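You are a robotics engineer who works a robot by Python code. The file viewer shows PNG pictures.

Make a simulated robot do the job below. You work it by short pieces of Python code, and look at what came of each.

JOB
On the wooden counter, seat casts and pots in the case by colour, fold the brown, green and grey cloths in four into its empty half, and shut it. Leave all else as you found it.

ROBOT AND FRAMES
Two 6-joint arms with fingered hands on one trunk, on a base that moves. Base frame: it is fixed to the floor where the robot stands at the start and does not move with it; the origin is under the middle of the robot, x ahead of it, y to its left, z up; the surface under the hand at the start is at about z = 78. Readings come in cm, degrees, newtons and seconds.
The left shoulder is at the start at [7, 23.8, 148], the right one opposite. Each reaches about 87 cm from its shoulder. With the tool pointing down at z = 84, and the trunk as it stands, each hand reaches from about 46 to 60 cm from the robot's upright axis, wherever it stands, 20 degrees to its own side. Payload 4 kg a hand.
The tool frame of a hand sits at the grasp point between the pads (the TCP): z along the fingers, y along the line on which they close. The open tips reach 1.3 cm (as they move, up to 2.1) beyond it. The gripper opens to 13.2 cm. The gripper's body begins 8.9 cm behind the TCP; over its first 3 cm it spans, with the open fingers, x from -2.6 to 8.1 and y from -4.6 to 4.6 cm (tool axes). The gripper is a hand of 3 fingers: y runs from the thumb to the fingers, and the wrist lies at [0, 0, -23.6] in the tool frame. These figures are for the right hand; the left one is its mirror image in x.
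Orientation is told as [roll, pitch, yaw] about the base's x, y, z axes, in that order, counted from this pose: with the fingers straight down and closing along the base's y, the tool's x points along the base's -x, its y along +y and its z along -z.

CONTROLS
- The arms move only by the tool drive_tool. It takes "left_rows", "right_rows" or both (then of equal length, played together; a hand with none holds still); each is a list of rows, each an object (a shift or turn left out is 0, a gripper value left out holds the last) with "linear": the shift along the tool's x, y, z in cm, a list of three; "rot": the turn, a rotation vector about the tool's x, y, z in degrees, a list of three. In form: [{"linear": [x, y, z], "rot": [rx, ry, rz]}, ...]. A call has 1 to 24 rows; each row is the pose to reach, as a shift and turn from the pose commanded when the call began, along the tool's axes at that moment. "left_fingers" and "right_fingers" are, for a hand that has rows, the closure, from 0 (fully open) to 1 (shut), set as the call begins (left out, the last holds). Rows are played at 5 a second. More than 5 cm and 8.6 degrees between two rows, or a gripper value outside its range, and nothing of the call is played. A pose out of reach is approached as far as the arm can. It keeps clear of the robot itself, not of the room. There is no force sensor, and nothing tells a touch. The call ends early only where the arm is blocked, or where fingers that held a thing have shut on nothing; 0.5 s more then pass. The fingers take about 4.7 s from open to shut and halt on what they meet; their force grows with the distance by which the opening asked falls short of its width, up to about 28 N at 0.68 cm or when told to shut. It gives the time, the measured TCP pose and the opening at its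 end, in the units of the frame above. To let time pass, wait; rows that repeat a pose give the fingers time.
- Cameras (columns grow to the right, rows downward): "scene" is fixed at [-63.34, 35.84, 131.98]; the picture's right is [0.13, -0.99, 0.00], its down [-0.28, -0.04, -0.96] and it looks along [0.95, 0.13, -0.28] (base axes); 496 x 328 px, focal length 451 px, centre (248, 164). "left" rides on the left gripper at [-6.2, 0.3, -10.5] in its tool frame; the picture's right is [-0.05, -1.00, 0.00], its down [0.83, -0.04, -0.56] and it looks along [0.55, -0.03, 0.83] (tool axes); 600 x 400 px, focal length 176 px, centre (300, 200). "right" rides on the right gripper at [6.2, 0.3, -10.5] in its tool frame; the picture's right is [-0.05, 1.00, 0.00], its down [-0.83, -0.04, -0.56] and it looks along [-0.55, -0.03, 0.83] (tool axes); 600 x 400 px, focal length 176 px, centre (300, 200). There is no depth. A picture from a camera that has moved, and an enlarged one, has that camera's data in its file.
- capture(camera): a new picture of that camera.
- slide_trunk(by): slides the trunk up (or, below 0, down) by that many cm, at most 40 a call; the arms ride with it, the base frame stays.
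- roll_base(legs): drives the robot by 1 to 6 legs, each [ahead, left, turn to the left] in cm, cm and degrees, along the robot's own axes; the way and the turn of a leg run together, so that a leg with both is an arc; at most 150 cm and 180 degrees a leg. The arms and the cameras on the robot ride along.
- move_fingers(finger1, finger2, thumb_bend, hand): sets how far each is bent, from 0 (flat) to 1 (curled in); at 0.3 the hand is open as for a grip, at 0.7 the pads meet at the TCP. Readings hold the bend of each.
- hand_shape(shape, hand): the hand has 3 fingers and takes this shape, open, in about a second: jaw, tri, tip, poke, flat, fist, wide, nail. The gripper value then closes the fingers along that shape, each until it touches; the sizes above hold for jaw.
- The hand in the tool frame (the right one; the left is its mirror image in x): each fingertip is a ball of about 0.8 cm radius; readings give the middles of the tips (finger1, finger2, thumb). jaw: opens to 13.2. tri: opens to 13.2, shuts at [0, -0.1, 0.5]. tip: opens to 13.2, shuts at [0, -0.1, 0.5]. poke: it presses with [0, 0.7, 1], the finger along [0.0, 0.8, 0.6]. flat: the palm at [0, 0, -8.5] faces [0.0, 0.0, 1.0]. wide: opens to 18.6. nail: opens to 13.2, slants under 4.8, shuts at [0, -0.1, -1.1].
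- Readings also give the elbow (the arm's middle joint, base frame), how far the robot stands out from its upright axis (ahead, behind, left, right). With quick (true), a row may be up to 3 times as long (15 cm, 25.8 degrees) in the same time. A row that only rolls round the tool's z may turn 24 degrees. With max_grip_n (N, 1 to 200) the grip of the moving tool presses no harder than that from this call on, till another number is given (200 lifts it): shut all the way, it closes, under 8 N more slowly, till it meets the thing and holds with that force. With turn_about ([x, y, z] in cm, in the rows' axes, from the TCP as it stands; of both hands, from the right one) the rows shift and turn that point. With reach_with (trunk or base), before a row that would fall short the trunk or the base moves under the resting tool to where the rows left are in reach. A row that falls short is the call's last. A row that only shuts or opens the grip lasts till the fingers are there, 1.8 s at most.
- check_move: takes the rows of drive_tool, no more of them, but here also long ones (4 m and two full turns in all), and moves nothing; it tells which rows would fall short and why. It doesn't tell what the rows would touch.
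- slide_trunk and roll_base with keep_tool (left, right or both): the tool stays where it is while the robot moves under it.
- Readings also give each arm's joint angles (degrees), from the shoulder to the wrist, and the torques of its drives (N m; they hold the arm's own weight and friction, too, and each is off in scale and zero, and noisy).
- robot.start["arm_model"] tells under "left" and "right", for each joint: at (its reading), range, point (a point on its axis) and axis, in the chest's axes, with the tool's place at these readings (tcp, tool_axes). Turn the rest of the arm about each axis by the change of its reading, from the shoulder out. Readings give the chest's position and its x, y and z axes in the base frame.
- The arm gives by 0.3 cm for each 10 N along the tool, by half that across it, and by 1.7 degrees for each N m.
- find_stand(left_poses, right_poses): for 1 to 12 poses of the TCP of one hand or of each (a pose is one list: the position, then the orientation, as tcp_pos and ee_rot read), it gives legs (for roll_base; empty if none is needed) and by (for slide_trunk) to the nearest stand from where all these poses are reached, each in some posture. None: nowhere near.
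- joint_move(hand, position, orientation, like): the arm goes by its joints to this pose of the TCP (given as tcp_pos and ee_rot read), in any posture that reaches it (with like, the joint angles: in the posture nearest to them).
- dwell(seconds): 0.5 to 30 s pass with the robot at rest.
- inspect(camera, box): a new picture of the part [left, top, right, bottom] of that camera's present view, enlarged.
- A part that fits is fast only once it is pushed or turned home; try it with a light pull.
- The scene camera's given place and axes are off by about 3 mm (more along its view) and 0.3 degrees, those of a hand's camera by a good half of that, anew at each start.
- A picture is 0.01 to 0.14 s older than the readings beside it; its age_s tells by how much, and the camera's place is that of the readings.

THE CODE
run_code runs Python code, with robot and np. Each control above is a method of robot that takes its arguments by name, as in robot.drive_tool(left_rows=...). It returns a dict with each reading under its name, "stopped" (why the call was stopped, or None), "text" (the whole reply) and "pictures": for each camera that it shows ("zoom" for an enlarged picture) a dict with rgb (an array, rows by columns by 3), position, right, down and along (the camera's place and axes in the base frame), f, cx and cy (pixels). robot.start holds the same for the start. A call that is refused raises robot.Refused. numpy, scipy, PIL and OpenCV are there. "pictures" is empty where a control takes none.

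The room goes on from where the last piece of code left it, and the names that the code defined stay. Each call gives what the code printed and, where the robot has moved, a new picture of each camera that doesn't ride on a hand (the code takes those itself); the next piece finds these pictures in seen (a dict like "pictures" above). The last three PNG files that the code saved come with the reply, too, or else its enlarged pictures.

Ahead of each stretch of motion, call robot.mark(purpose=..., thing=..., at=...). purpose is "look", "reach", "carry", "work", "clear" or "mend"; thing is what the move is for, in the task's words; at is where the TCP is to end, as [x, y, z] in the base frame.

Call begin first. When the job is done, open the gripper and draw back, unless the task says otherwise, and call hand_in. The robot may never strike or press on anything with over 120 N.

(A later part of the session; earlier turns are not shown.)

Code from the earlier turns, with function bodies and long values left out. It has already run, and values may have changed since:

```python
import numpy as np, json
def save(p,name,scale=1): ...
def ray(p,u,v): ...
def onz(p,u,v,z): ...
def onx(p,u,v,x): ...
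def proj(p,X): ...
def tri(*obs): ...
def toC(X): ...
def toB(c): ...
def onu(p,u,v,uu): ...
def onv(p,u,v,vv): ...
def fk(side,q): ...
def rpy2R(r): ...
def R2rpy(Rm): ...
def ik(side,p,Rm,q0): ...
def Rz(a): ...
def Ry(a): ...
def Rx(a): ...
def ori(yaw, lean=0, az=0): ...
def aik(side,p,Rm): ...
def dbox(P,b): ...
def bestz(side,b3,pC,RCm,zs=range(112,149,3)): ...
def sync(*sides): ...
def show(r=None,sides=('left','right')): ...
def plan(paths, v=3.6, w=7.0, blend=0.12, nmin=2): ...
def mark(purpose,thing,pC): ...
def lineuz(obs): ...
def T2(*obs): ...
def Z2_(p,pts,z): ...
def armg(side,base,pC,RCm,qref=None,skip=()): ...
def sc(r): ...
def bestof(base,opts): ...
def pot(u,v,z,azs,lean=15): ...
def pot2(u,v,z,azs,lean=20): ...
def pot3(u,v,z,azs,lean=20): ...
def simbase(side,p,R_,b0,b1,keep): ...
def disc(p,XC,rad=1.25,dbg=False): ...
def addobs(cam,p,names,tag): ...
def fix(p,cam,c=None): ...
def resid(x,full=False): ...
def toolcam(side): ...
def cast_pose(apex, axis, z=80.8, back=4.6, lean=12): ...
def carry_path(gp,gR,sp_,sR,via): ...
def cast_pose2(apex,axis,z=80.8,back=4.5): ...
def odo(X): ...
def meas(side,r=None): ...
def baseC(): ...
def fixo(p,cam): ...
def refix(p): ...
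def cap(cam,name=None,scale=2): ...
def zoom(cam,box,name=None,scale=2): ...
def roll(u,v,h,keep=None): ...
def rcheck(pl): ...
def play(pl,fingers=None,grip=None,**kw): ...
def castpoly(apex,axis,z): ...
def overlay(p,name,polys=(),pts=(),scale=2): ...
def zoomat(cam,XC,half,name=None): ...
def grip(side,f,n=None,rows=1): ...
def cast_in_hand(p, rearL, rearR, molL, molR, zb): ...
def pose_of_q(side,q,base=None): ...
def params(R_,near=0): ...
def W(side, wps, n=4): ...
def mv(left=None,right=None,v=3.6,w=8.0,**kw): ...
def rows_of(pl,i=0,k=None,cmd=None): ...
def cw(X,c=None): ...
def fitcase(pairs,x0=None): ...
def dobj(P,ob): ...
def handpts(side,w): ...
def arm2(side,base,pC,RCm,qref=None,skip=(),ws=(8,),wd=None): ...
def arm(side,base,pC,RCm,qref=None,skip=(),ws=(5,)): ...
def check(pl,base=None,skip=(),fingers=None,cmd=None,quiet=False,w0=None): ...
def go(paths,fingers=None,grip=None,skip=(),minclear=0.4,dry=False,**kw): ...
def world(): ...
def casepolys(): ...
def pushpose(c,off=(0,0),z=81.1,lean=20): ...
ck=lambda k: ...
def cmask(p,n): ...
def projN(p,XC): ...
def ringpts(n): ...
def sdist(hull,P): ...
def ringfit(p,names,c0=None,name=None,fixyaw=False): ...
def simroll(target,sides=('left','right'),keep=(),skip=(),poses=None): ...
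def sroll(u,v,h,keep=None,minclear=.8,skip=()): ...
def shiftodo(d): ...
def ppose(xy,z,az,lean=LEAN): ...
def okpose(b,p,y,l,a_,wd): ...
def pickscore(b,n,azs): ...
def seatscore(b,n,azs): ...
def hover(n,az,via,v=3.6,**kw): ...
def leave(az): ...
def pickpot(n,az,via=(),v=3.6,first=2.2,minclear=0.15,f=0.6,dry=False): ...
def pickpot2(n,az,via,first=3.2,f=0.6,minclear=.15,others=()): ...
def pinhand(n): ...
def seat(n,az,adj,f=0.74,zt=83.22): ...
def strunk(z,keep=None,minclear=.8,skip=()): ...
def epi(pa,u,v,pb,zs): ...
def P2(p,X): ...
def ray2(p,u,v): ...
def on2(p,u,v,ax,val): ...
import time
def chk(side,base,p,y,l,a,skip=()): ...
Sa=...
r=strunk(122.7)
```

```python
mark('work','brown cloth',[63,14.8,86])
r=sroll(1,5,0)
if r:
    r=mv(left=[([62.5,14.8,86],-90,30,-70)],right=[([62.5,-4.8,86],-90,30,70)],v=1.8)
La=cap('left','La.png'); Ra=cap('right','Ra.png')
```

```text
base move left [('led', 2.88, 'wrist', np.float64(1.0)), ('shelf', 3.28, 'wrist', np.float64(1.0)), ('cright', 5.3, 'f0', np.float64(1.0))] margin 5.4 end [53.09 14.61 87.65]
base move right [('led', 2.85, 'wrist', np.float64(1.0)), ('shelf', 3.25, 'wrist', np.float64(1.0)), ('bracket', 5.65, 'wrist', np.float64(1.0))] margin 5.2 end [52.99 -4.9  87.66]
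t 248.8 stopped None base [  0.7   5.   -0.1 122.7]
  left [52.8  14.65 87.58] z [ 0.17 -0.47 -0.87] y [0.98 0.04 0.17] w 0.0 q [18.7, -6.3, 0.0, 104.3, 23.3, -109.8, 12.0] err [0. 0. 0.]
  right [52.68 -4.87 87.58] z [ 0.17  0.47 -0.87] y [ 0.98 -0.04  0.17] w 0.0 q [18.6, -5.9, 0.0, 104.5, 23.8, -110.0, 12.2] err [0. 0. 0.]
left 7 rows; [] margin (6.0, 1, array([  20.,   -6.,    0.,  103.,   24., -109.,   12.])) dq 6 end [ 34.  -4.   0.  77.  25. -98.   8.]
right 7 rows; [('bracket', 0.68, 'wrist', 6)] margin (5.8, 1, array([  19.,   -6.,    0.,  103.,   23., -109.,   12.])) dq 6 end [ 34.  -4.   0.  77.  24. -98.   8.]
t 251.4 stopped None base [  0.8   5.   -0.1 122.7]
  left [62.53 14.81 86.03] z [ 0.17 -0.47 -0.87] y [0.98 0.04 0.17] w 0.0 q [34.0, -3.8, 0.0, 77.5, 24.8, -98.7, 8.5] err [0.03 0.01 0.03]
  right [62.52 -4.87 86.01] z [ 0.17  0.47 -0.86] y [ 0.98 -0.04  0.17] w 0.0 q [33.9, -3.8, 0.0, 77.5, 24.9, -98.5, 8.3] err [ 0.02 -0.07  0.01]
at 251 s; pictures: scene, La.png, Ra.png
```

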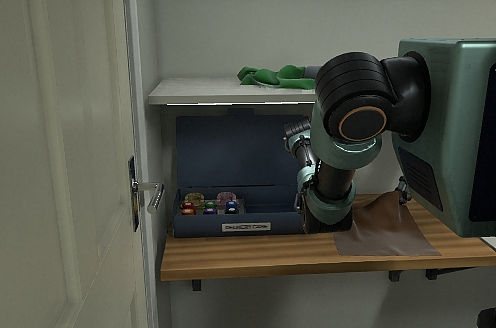

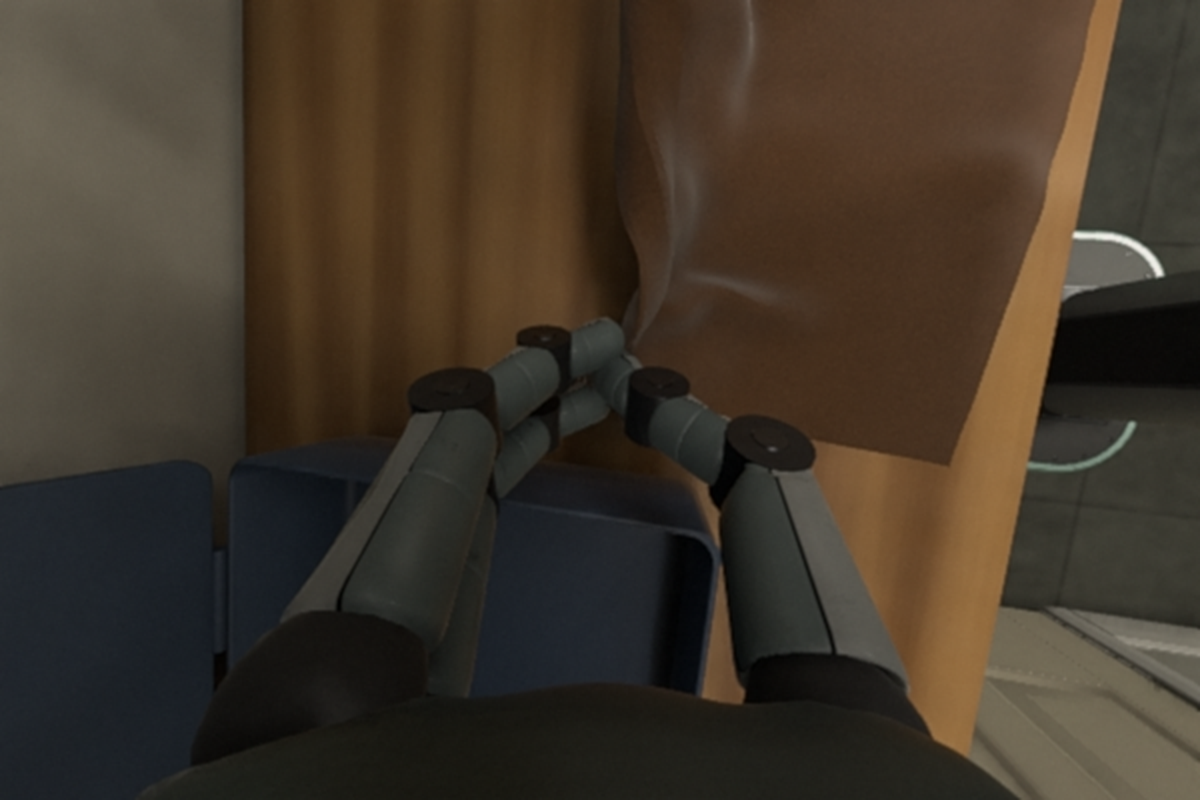

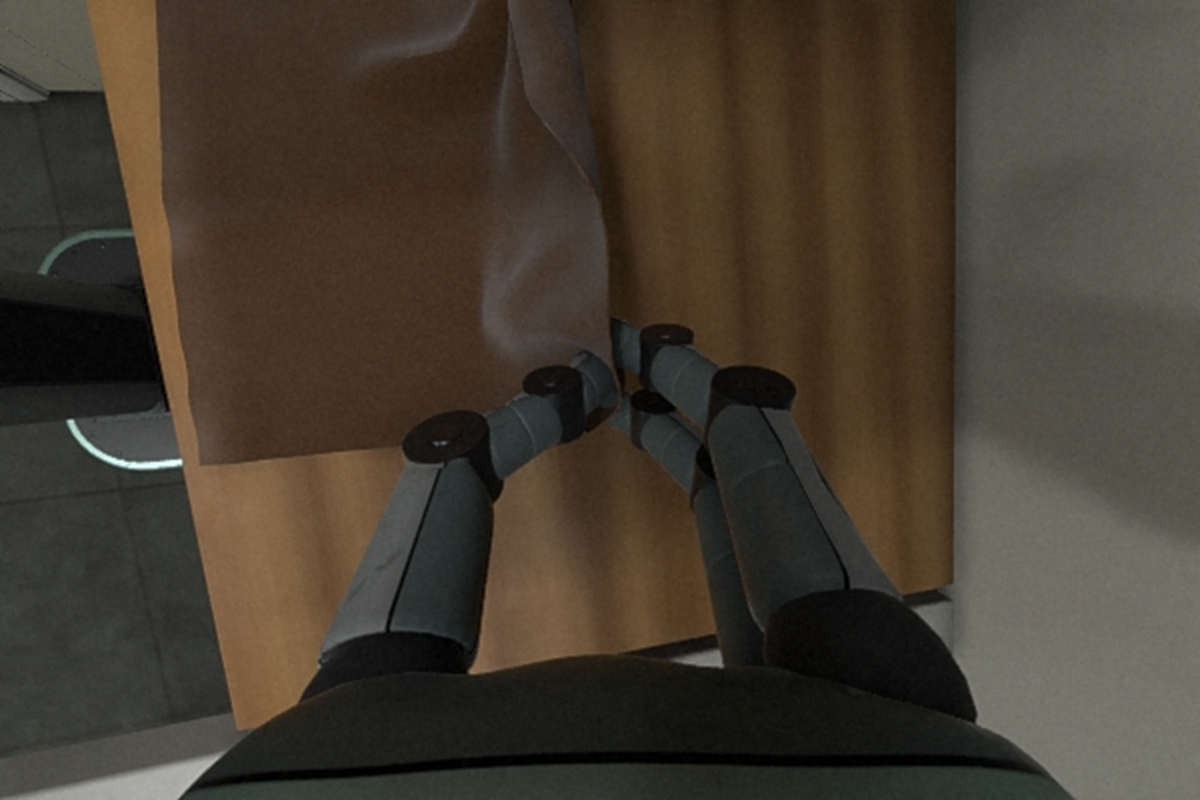

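```python
Sa=zoom('scene',[325,170,455,270],'Sa.png')
print('D',on2(La,949,465,2,78.15),'C',on2(Ra,201,465,2,78.15))
for uv in [(1092,0),(1048,180),(815,441)]: print(np.round(on2(La,*uv,2,78.15),1))
for uv in [(158,0),(172,250),(402,447)]: print(np.round(on2(Ra,*uv,2,78.15),1))
print('edge',[np.round(on2(La,*uv,2,78),1) for uv in [(1121,0),(970,750)]],[np.round(on2(Ra,*uv,2,78),1) for uv in [(88,0),(235,728)]])
La2=zoom('left',[260,130,380,230],'La2.png');Ra2=zoom('right',[240,140,360,240],'Ra2.png')
```

```text
D [45.69 17.79 78.15] C [43.61 -7.36 78.15]
[43.6 -3.3 78.2]
[43.9  4.2 78.2]
[52.  17.3 78.2]
[45.5 13.7 78.2]
[44.2  2.9 78.2]
[52.9 -7.6 78.2]
edge [array([42.4, -3.4, 78. ]), array([42.1, 32.9, 78. ])] [array([42.7, 13.7, 78. ]), array([ 42.7, -21.6,  78. ])]
at 251 s; pictures: Sa.png, La2.png, Ra2.png
```

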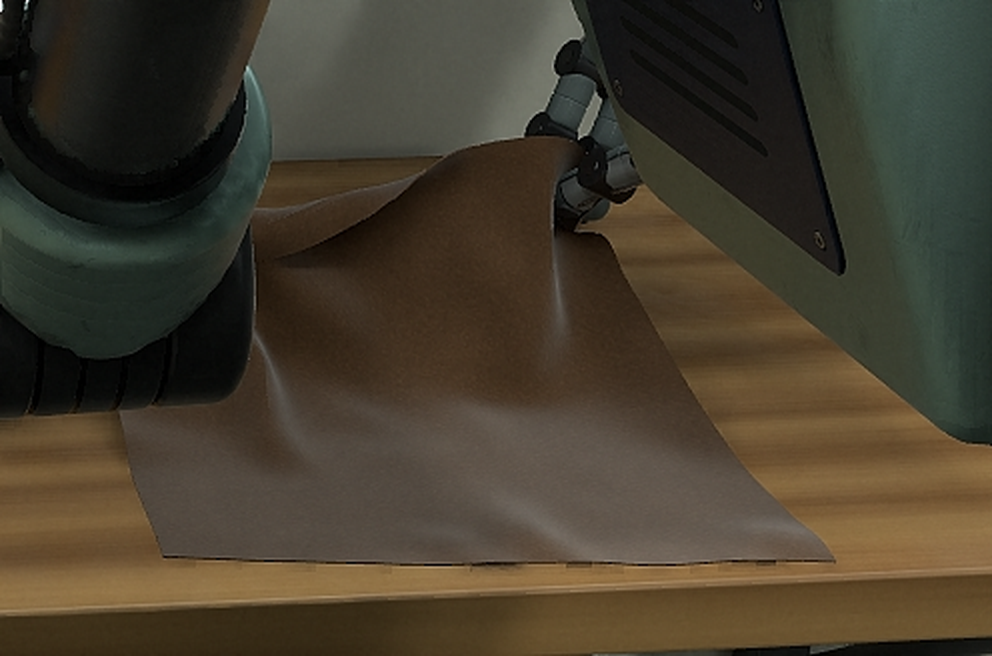

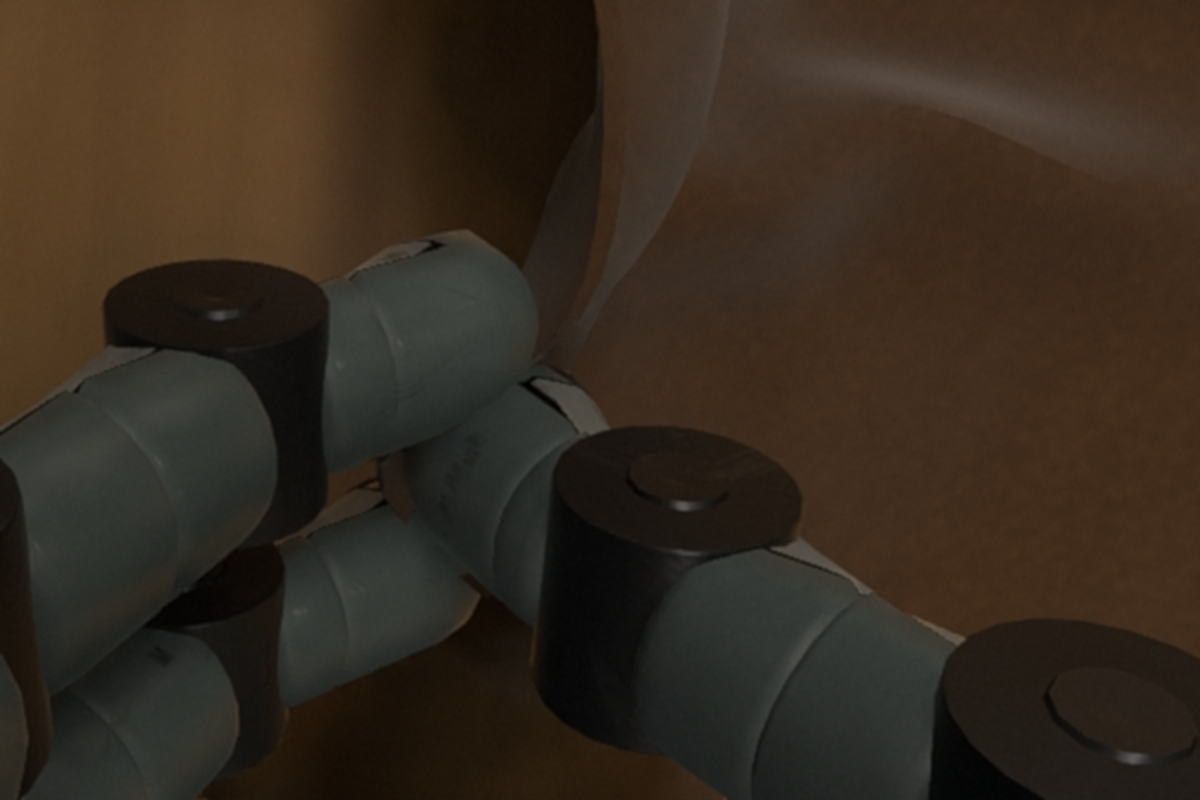

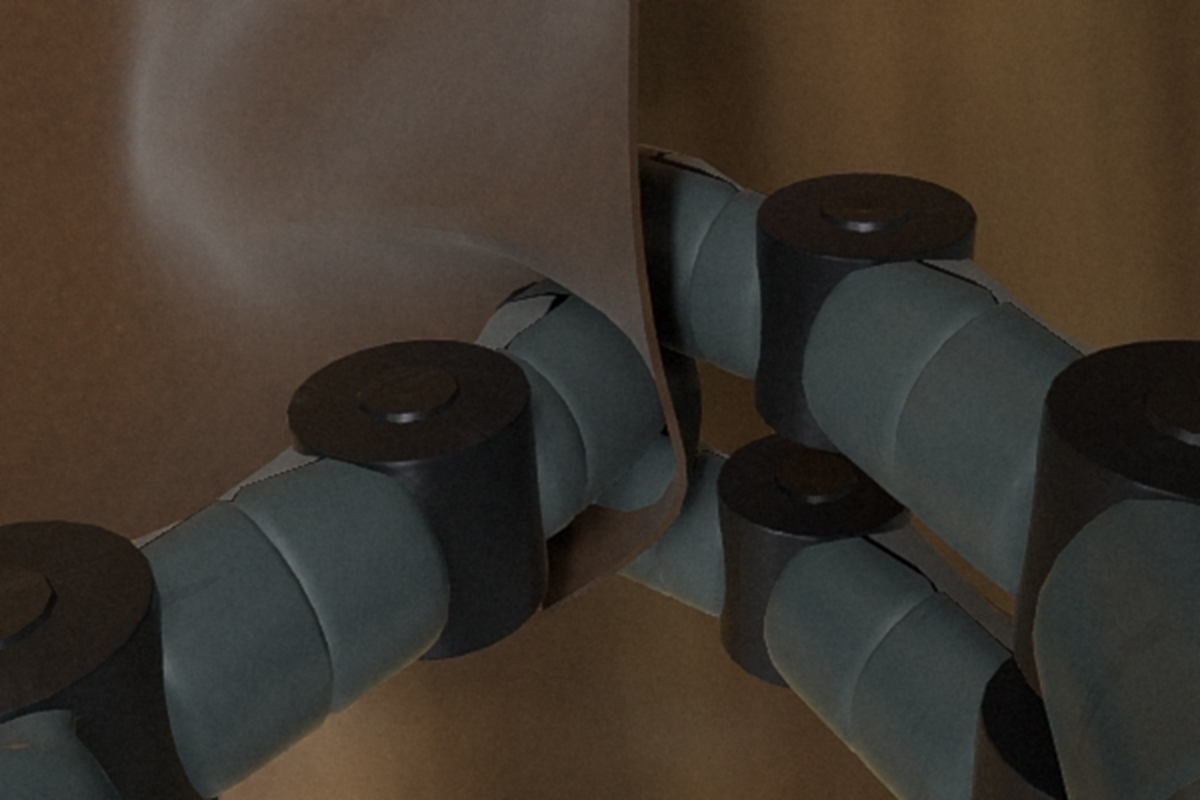

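```python
mark('work','brown cloth',[47.5,16,80.5])
r=mv(left=[([58,15.7,87.2],-92,32,-66),([52.5,15.9,85.3],-94,35,-60),([50,15.9,83.3],-94,37,-56)],
     right=[([57,-5.5,87.2],-92,32,66),([50.7,-5.5,85.3],-94,35,58),([48,-5.5,83.3],-94,37,52)],v=1.6)
if r:
    Sa=zoom('scene',[325,170,455,270],'Sa.png'); La=cap('left','La.png'); Ra=cap('right','Ra.png')
```

```text
left 11 rows; [('cright', 2.98, 'f0', 6)] margin (13.0, 4, array([  25.,   -3.,    0.,   93.,   27., -102.,    8.])) dq 6 end [  3.  -2.   0. 113.  28. -93.   3.]
right 11 rows; [('bracket', 0.55, 'wrist', 1)] margin (4.7, 11, array([ -2.,  -6.,   0., 118.,  23., -93.,   8.])) dq 6 end [ -2.  -6.   0. 118.  23. -93.   8.]
t 254.1 stopped None base [  0.6   5.   -0.1 122.7]
  left [50.01 15.87 83.28] z [ 0.33 -0.5  -0.8 ] y [0.93 0.03 0.37] w 0.0 q [3.4, -2.5, 0.0, 112.8, 27.8, -93.4, 3.1] err [ 0.01 -0.03 -0.02]
  right [48.06 -5.47 83.32] z [ 0.37  0.48 -0.8 ] y [ 0.93 -0.16  0.33] w 0.0 q [-1.1, -6.0, 0.0, 118.0, 22.9, -93.1, 8.8] err [0.06 0.03 0.02]
at 254 s; pictures: scene, Sa.png, La.png, Ra.png
```

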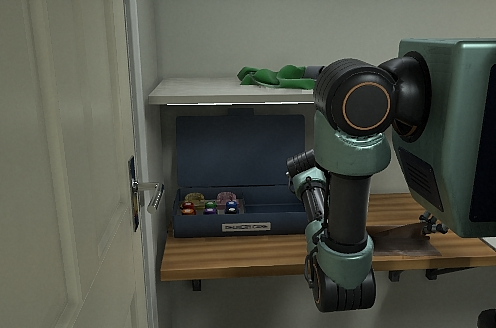

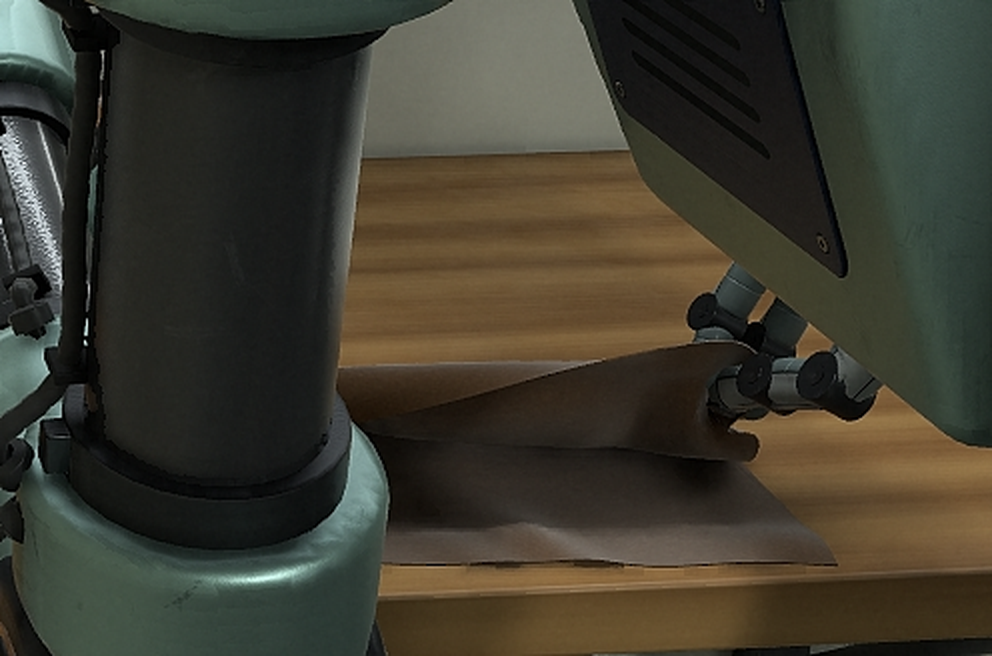

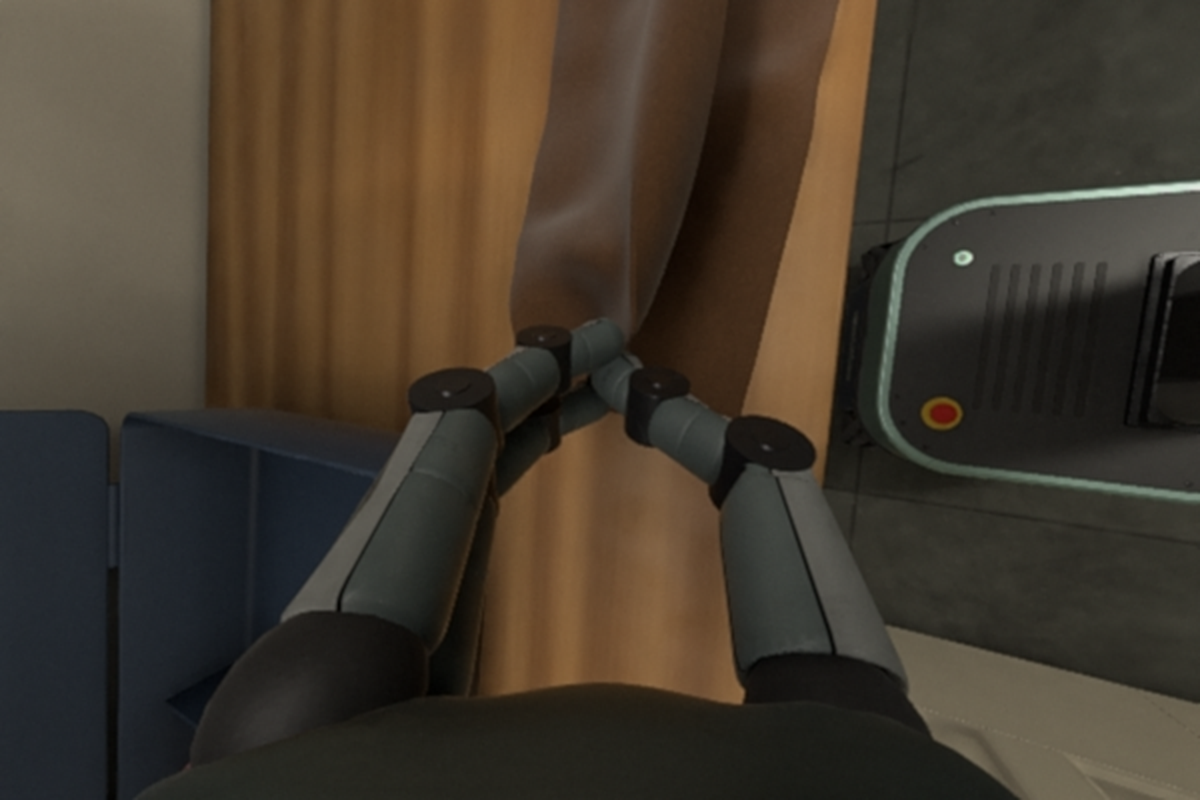

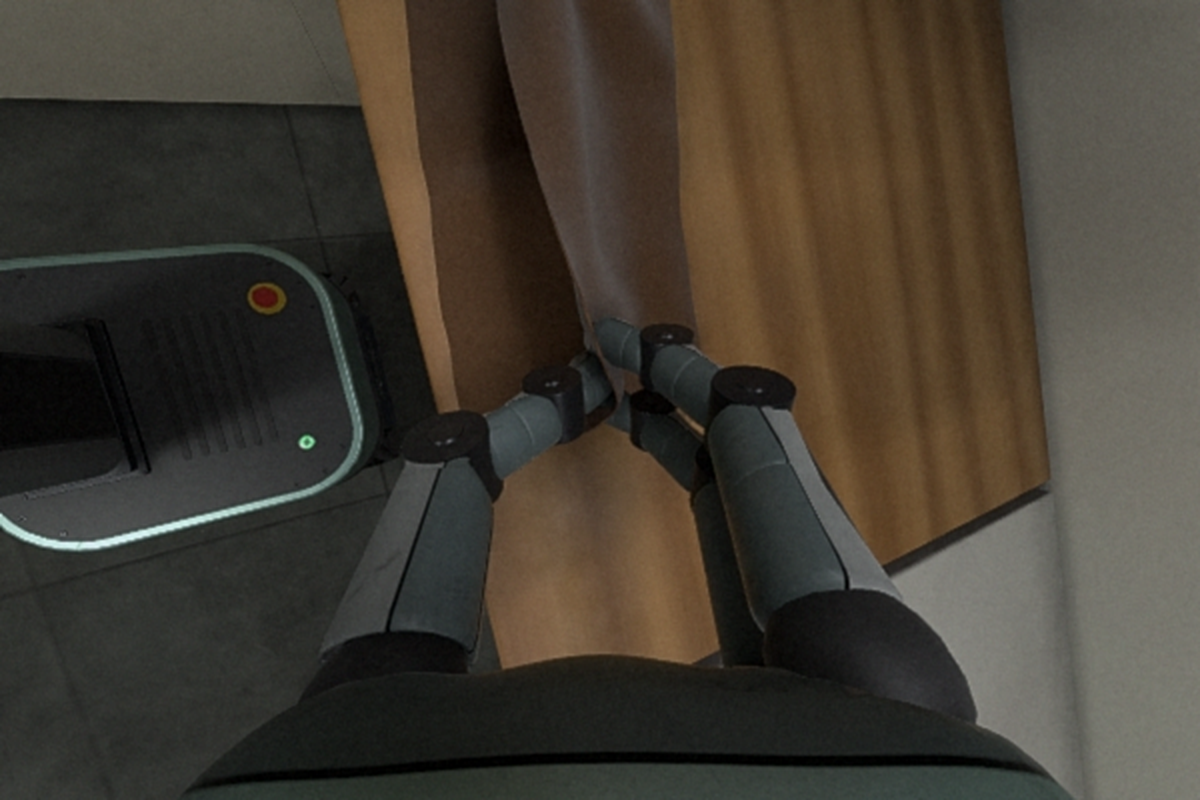

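```python
r=mv(left=[([47.4,16.3,82.2],-94,38,-55),([47.0,16.4,80.35],-94,38,-55)],
     right=[([45.3,-5.9,82.2],-94,39,53),([44.9,-6.0,80.35],-94,39,53)],v=1.0,minclear=0.1)
if r:
    Sa=zoom('scene',[345,200,455,270],'Sa.png'); La=zoom('left',[190,0,420,250],'La.png'); Ra=zoom('right',[190,0,420,250],'Ra.png')
```

```text
left 6 rows; [('counter', 0.83, 'th0', 6)] margin (13.2, 1, array([  3.,  -2.,   0., 113.,  28., -93.,   3.])) dq 2 end [ -4.  -1.   0. 115.  30. -87.   1.]
right 6 rows; [('counter', 0.82, 'f0', 6)] margin (5.4, 1, array([ -2.,  -6.,   0., 118.,  23., -92.,   8.])) dq 2 end [ -9.  -3.   0. 119.  28. -86.   7.]
t 255.8 stopped None base [  0.5   5.   -0.1 122.7]
  left [46.99 16.29 80.38] z [ 0.35 -0.51 -0.79] y [0.92 0.04 0.39] w 0.0 q [-4.3, -1.3, 0.0, 115.2, 29.3, -87.4, 0.4] err [-0.01 -0.11  0.03]
  right [44.93 -5.88 80.38] z [ 0.38  0.5  -0.78] y [ 0.92 -0.17  0.34] w 0.0 q [-9.2, -3.3, 0.0, 119.6, 27.3, -85.9, 7.0] err [0.03 0.12 0.03]
at 256 s; pictures: scene, Sa.png, La.png, Ra.png
```

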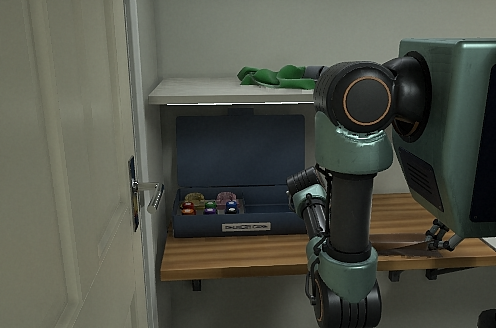

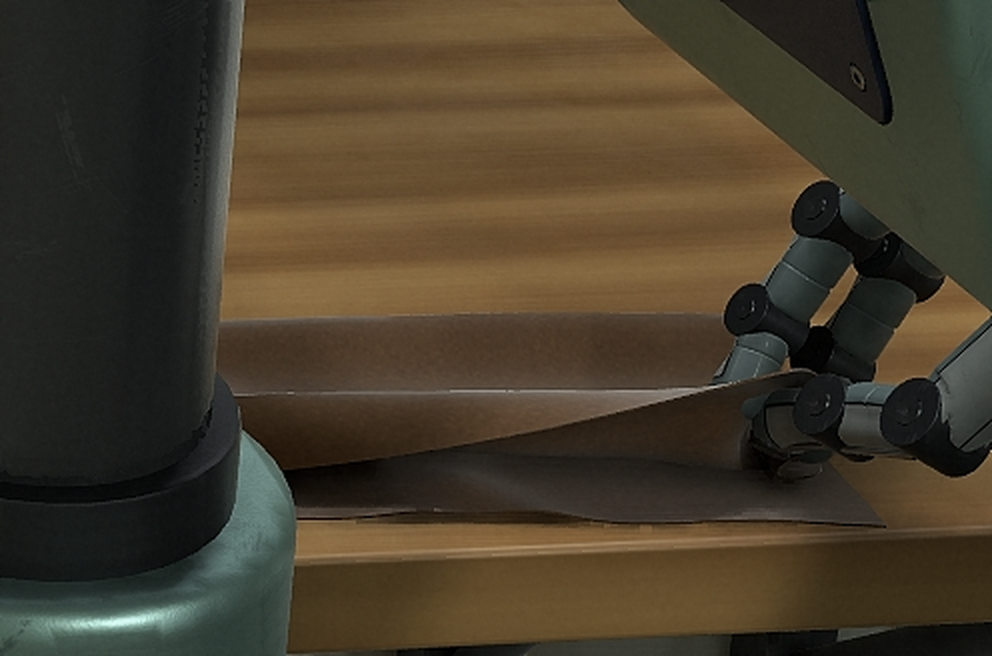

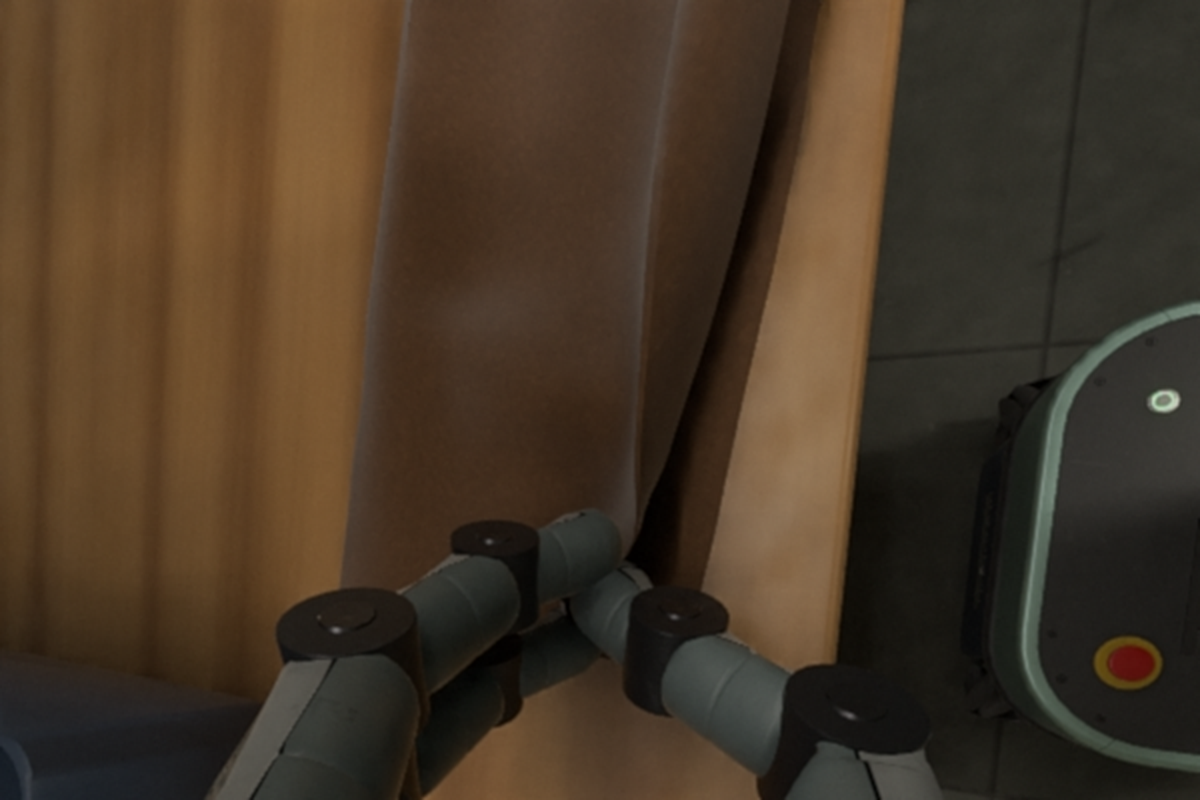

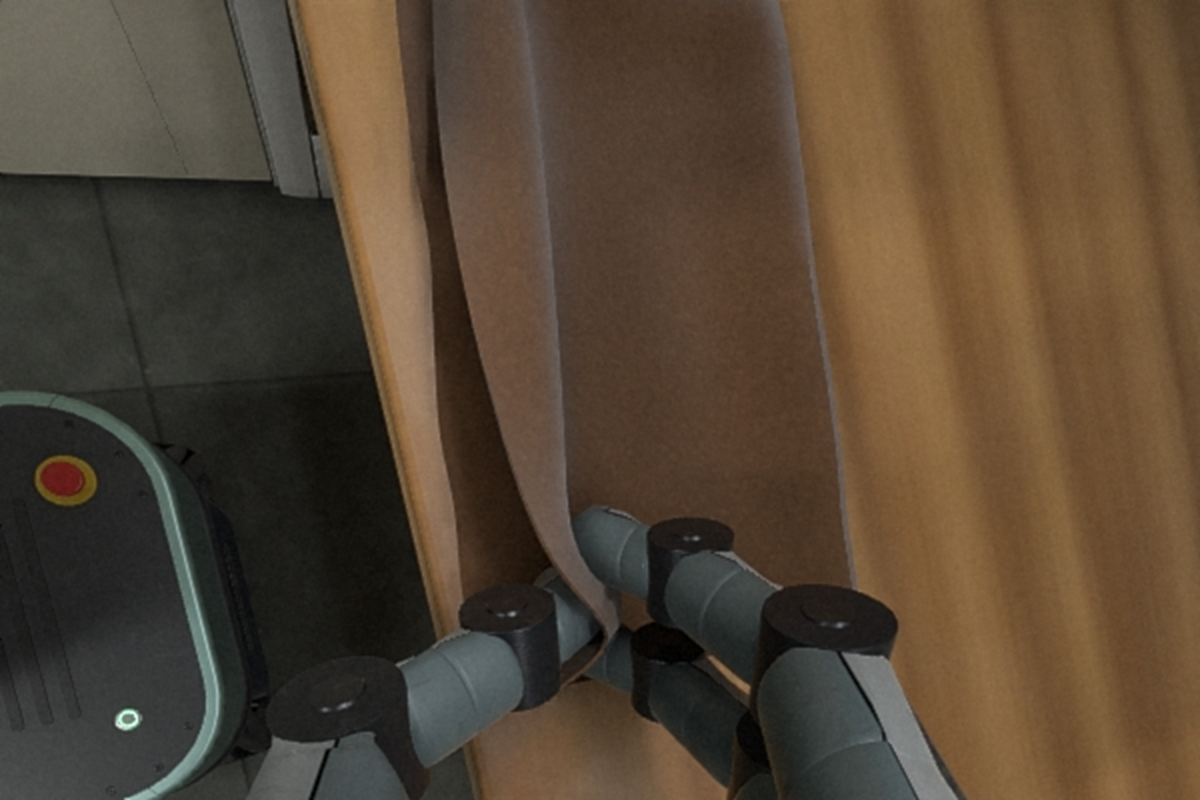

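```python
mark('clear','brown cloth',[50,17,86])
grip(['left','right'],0.85)
r=mv(left=[([46.3,18.2,82.5],-94,36,-55),([50.5,17.0,86.0],-178,8,-30)],
     right=[([44.2,-8.2,82.5],-94,39,53),([40,-14,89],-94,39,53)],v=2.5,fingers={'left':0.72,'right':0.74},minclear=0.1)
if r:
    Sa=zoom('scene',[325,190,455,270],'Sa.png'); La=cap('left','La.png'); Ra=cap('right','Ra.png')
```

```text
t 257.6 left w 2.05 tips [[-1.26, 1.79, 0.56], [1.18, 1.78, 0.49], [0.02, -1.87, 0.38]] pos [47.07 16.32 80.29]
t 257.6 right w 2.1 tips [[1.17, 1.81, 0.57], [-1.16, 1.75, 0.51], [-0.07, -1.92, 0.39]] pos [44.93 -6.04 80.38]
left 14 rows; [('counter', 0.85, 'th0', 1), ('led', 1.73, 'wrist', 14), ('shelf', 2.01, 'wrist', 14)] margin (-24.7, 14, array([  18.,  -22.,    0.,  105.,  -19., -115.,  -92.])) dq 10 end [  18.  -22.    0.  105.  -19. -115.  -92.]
right 14 rows; [('counter', 0.94, 'th0', 1)] margin (7.5, 14, array([-15.,  38.,   0., 136.,  56., -76.,  34.])) dq 4 end [-15.  38.   0. 136.  56. -76.  34.]
NOT RUN: left hand would fall short: row 8, 9, 10, 11, 12, 13, 14 (row 8: the arm would meet the robot's body; short by 0.6 cm and 10.0 degrees; no clear posture reaches the last pose from here; it does with the base -10.0 cm ahead and 0.0 to the left; it does with the tool turned by [-14.0, -4.0, -2.0] degrees about the base axes; with reach_with the robot looks for a place from which the rows are in reach)
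at 258 s; pictures: scene
```

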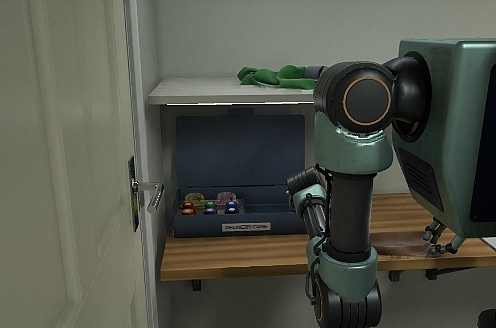

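```python
r=mv(left=[([46.3,18.2,82.5],-94,36,-55),([49,18.5,86.5],-140,28,-62)],
     right=[([44.2,-8.2,82.5],-94,39,53),([42,-10,89],-94,42,53)],v=2.5,fingers={'left':0.72,'right':0.74},minclear=0.1)
if r:
    Sa=zoom('scene',[325,190,455,270],'Sa.png'); Ra=cap('right','Ra.png'); La=cap('left','La.png')
```

```text
left 8 rows; [('counter', 0.87, 'th0', 1)] margin (6.1, 8, array([  10.,   -1.,    0.,  114.,   25., -109.,  -38.])) dq 8 end [  10.   -1.    0.  114.   25. -109.  -38.]
right 8 rows; [('counter', 0.96, 'th0', 1)] margin (9.6, 8, array([-10.,  18.,   0., 134.,  45., -87.,  25.])) dq 4 end [-10.  18.   0. 134.  45. -87.  25.]
t 259.6 stopped None base [  0.6   5.   -0.1 122.7]
  left [49.1  18.37 86.52] z [ 0.22 -0.41 -0.88] y [ 0.59 -0.67  0.46] w 3.62 q [10.3, -1.5, 0.0, 114.8, 24.3, -109.1, -38.5] err [ 0.1  -0.13  0.02]
  right [ 42.02 -10.02  88.99] z [ 0.4   0.53 -0.74] y [ 0.91 -0.18  0.36] w 3.45 q [-10.2, 18.6, 0.0, 134.7, 45.9, -87.0, 25.8] err [ 0.02 -0.02 -0.01]
at 260 s; pictures: scene, Sa.png, Ra.png, La.png
```

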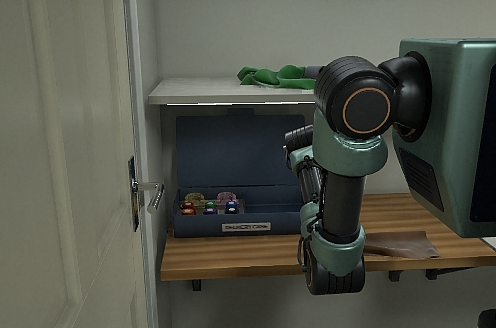

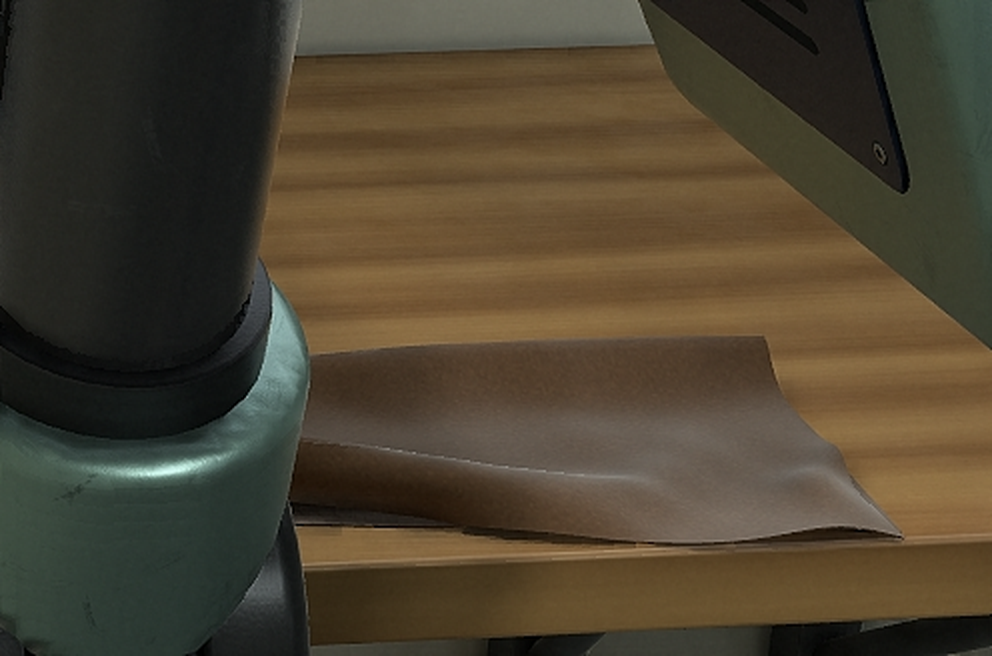

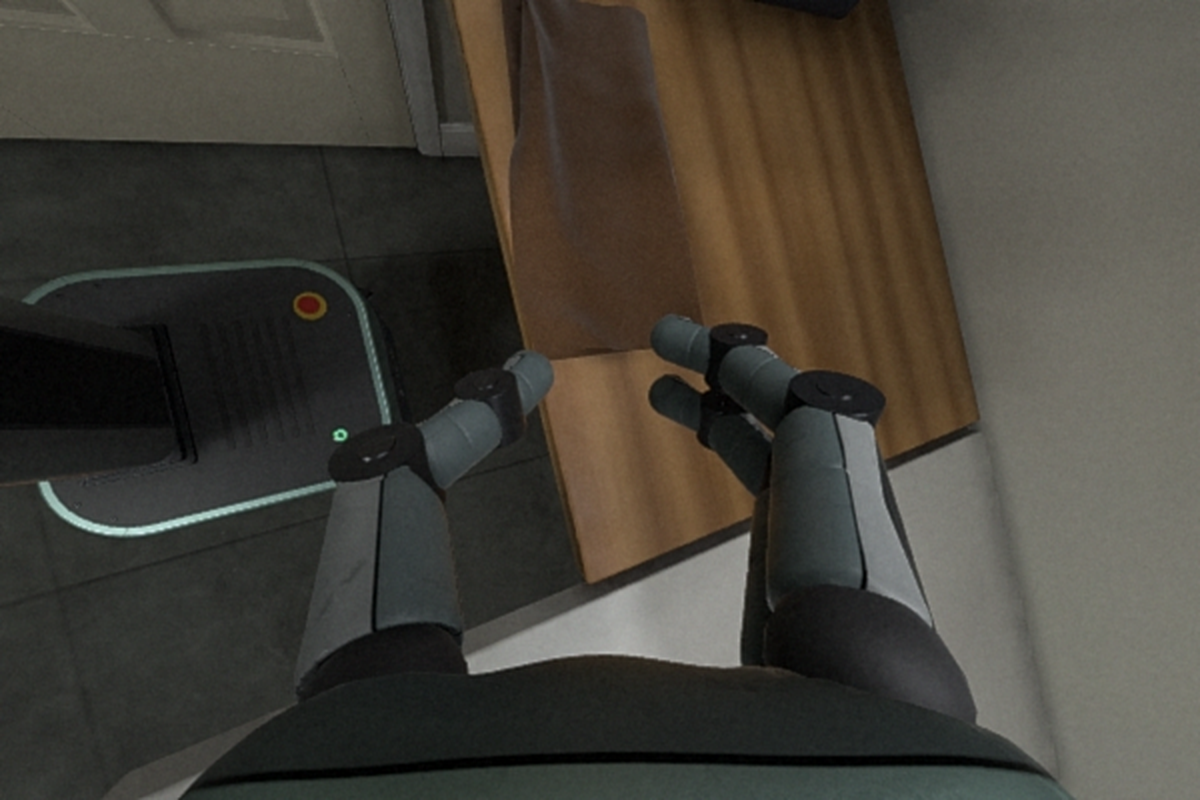

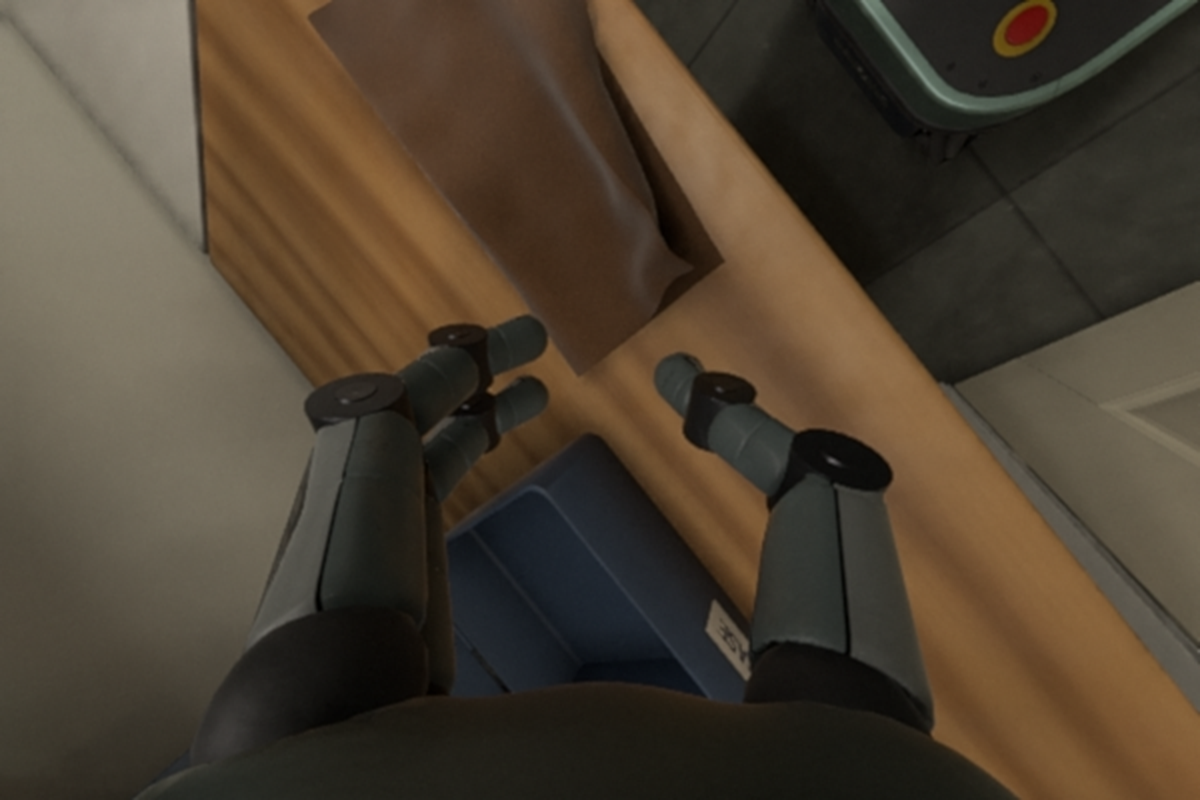

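```python
La1=zoom('left',[220,40,400,200],'La1.png')
print([np.round(on2(La,*uv,2,78.2),1) for uv in [(724,261),(580,376),(308,17),(655,315)]], np.round(on2(La,693,268,2,79.5),1))
print([np.round(on2(Ra,*uv,2,78.2),1) for uv in [(553,360),(703,330),(645,12)]])
print('edge',[np.round(on2(La,*uv,2,78),1) for uv in [(636,0),(1200,720)]],[np.round(on2(Ra,*uv,2,78),1) for uv in [(450,0),(588,583)]])
mark('reach','brown cloth',[51,17,80])
r=sroll(0.6,-13,0,keep='left')
La=cap('left','La.png');Sa=zoom('scene',[325,190,455,270],'Sa.png')
```

```text
[array([45.2, 17.6, 78.2]), array([55.8, 17.1, 78.2]), array([ 54.6, -10. ,  78.2]), array([49.4, 17.4, 78.2])] [46.1 17.  79.5]
[array([43.4, -7.5, 78.2]), array([55.3, -7.3, 78.2]), array([56.6, 17.5, 78.2])]
edge [array([41.8,  7.4, 78. ]), array([41.9, 45.7, 78. ])] [array([42.2, 16.1, 78. ]), array([ 42.4, -21.9,  78. ])]
base move left [('shelf', 5.13, 'wrist', np.float64(0.0)), ('led', 5.13, 'wrist', np.float64(0.0)), ('counter', 6.04, 'th0', np.float64(0.0))] margin 6.1 end [49.  18.5 86.5]
base move right [('table', 8.39, 'th0', np.float64(0.75)), ('counter', 9.04, 'th0', np.float64(0.58)), ('shelf', 13.79, 'wrist', np.float64(0.83))] margin 9.5 end [ 42.02 -27.92  89.  ]
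t 263.7 stopped None base [  0.5 -12.9   0.1 122.7]
  left [48.97 18.58 86.49] z [ 0.22 -0.41 -0.88] y [ 0.59 -0.66  0.46] w 3.62 q [6.9, 41.7, 0.0, 106.2, 65.4, -89.9, -35.0] err [0. 0. 0.]
  right [ 42.02 -27.79  89.  ] z [ 0.4   0.53 -0.75] y [ 0.92 -0.18  0.36] w 3.45 q [-10.2, 18.6, 0.0, 134.7, 45.9, -87.0, 25.8] err [0. 0. 0.]
at 264 s; pictures: scene, La1.png, La.png, Sa.png
```

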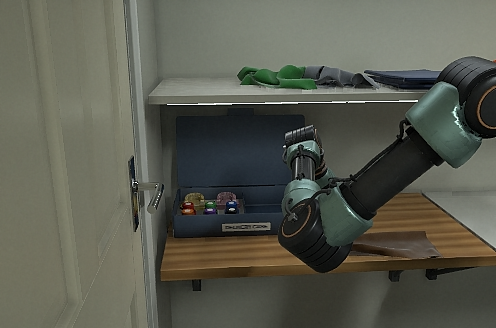

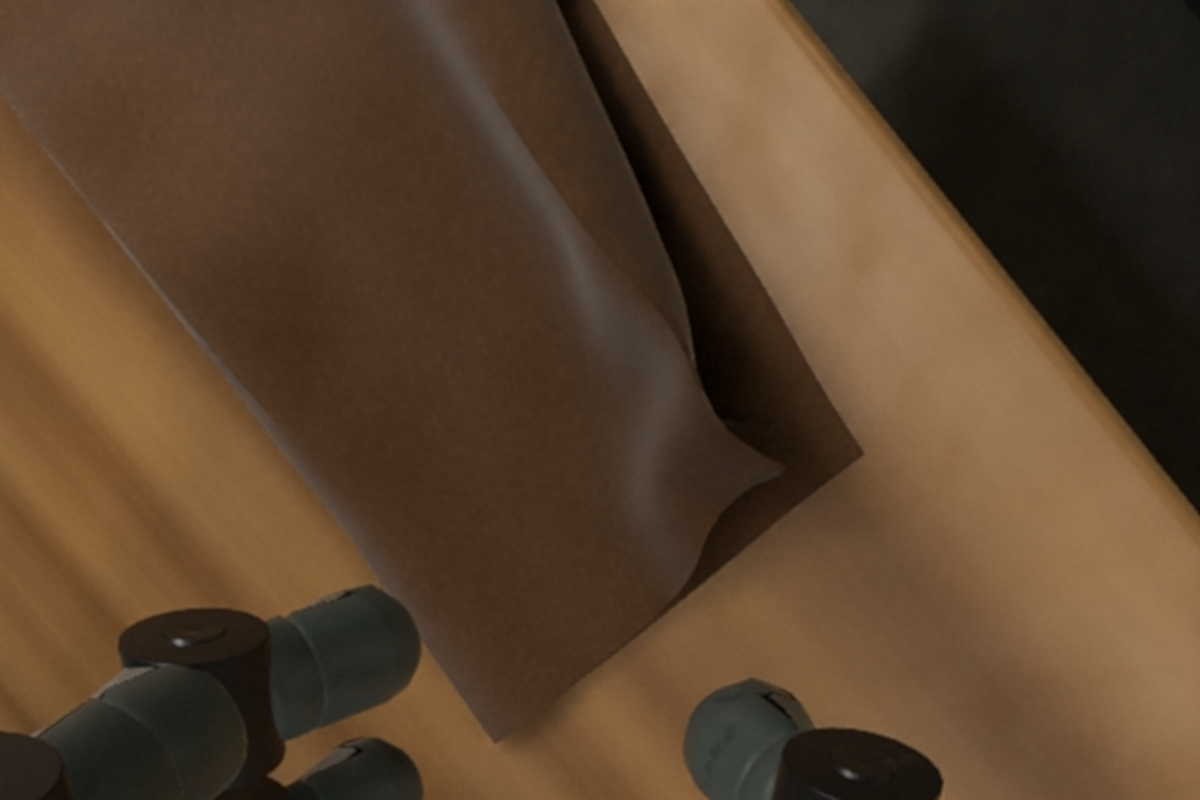

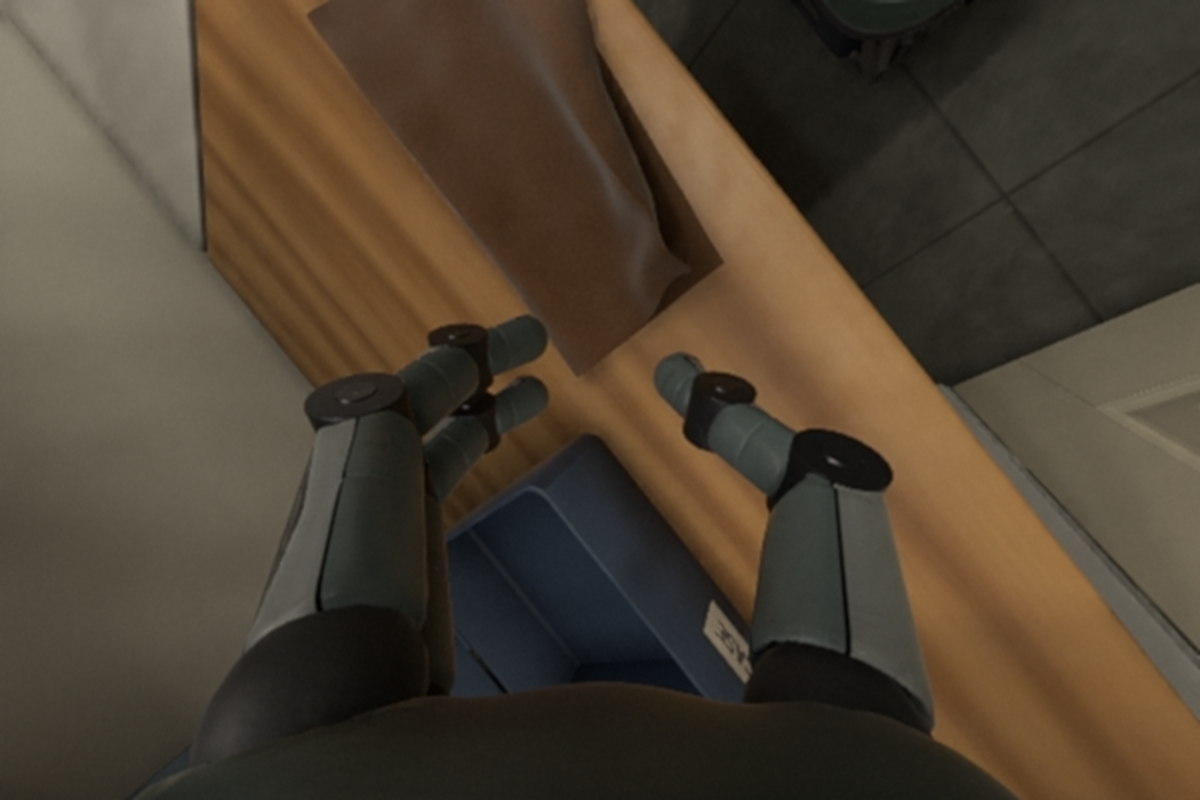

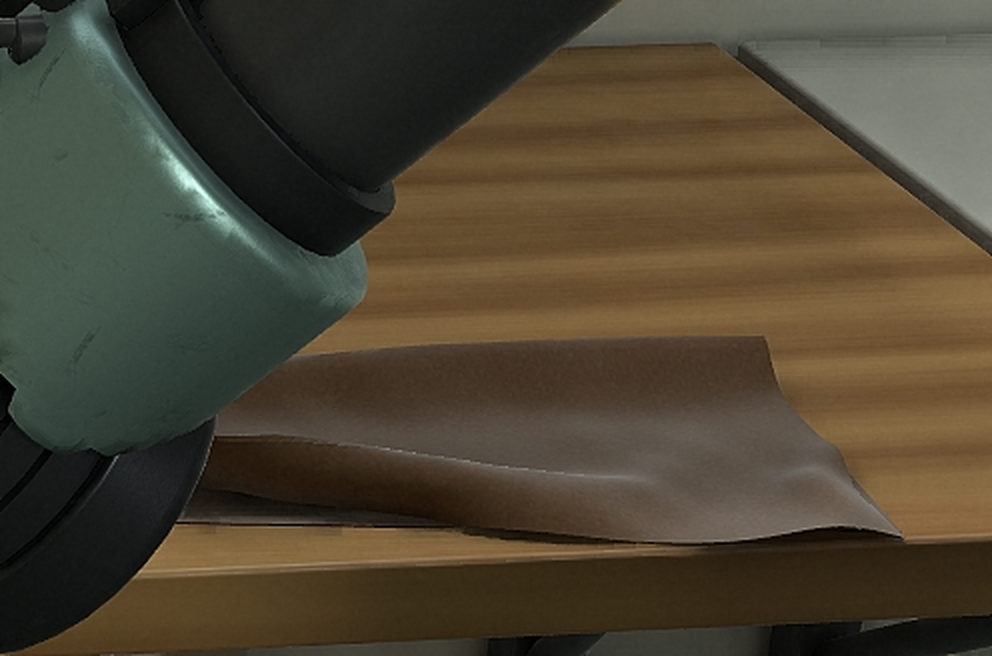

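```python
print(T2((La,308,17),(Sa,765,337)), T2((La,580,376),(Ra,645,12)))
print([np.round(on2(La,*uv,2,78.2),1) for uv in [(723,262),(655,316)]])
r=mv(left=[([51.2,15.4,82.3],2,2,-90)],v=2.5,w=8.4,fingers={'left':0.68})
if r:
    La=zoom('left',[190,90,420,290],'La.png')
```

```text
(array([53.9 , -8.11, 79.32]), [0.09, 0.09]) (array([56.19, 17.34, 78.1 ]), [0.38, 0.38])
[array([45.1, 17.8, 78.2]), array([49.3, 17.7, 78.2])]
left 19 rows; [('counter', 2.9, 'f0', 19)] margin (-1.4, 19, array([  21.,   10.,    0.,   95.,   12., -116.,   94.])) dq 8 end [  21.   10.    0.   95.   12. -116.   94.]
NOT RUN: left hand would fall short: row 18, 19 (row 18: joint 5 at its end (1 is at the shoulder); short by 0.2 cm and 8.0 degrees; the last pose is in reach with the trunk moved by 5.0 cm; with reach_with the robot looks for a place from which the rows are in reach)
at 264 s; pictures: scene
```

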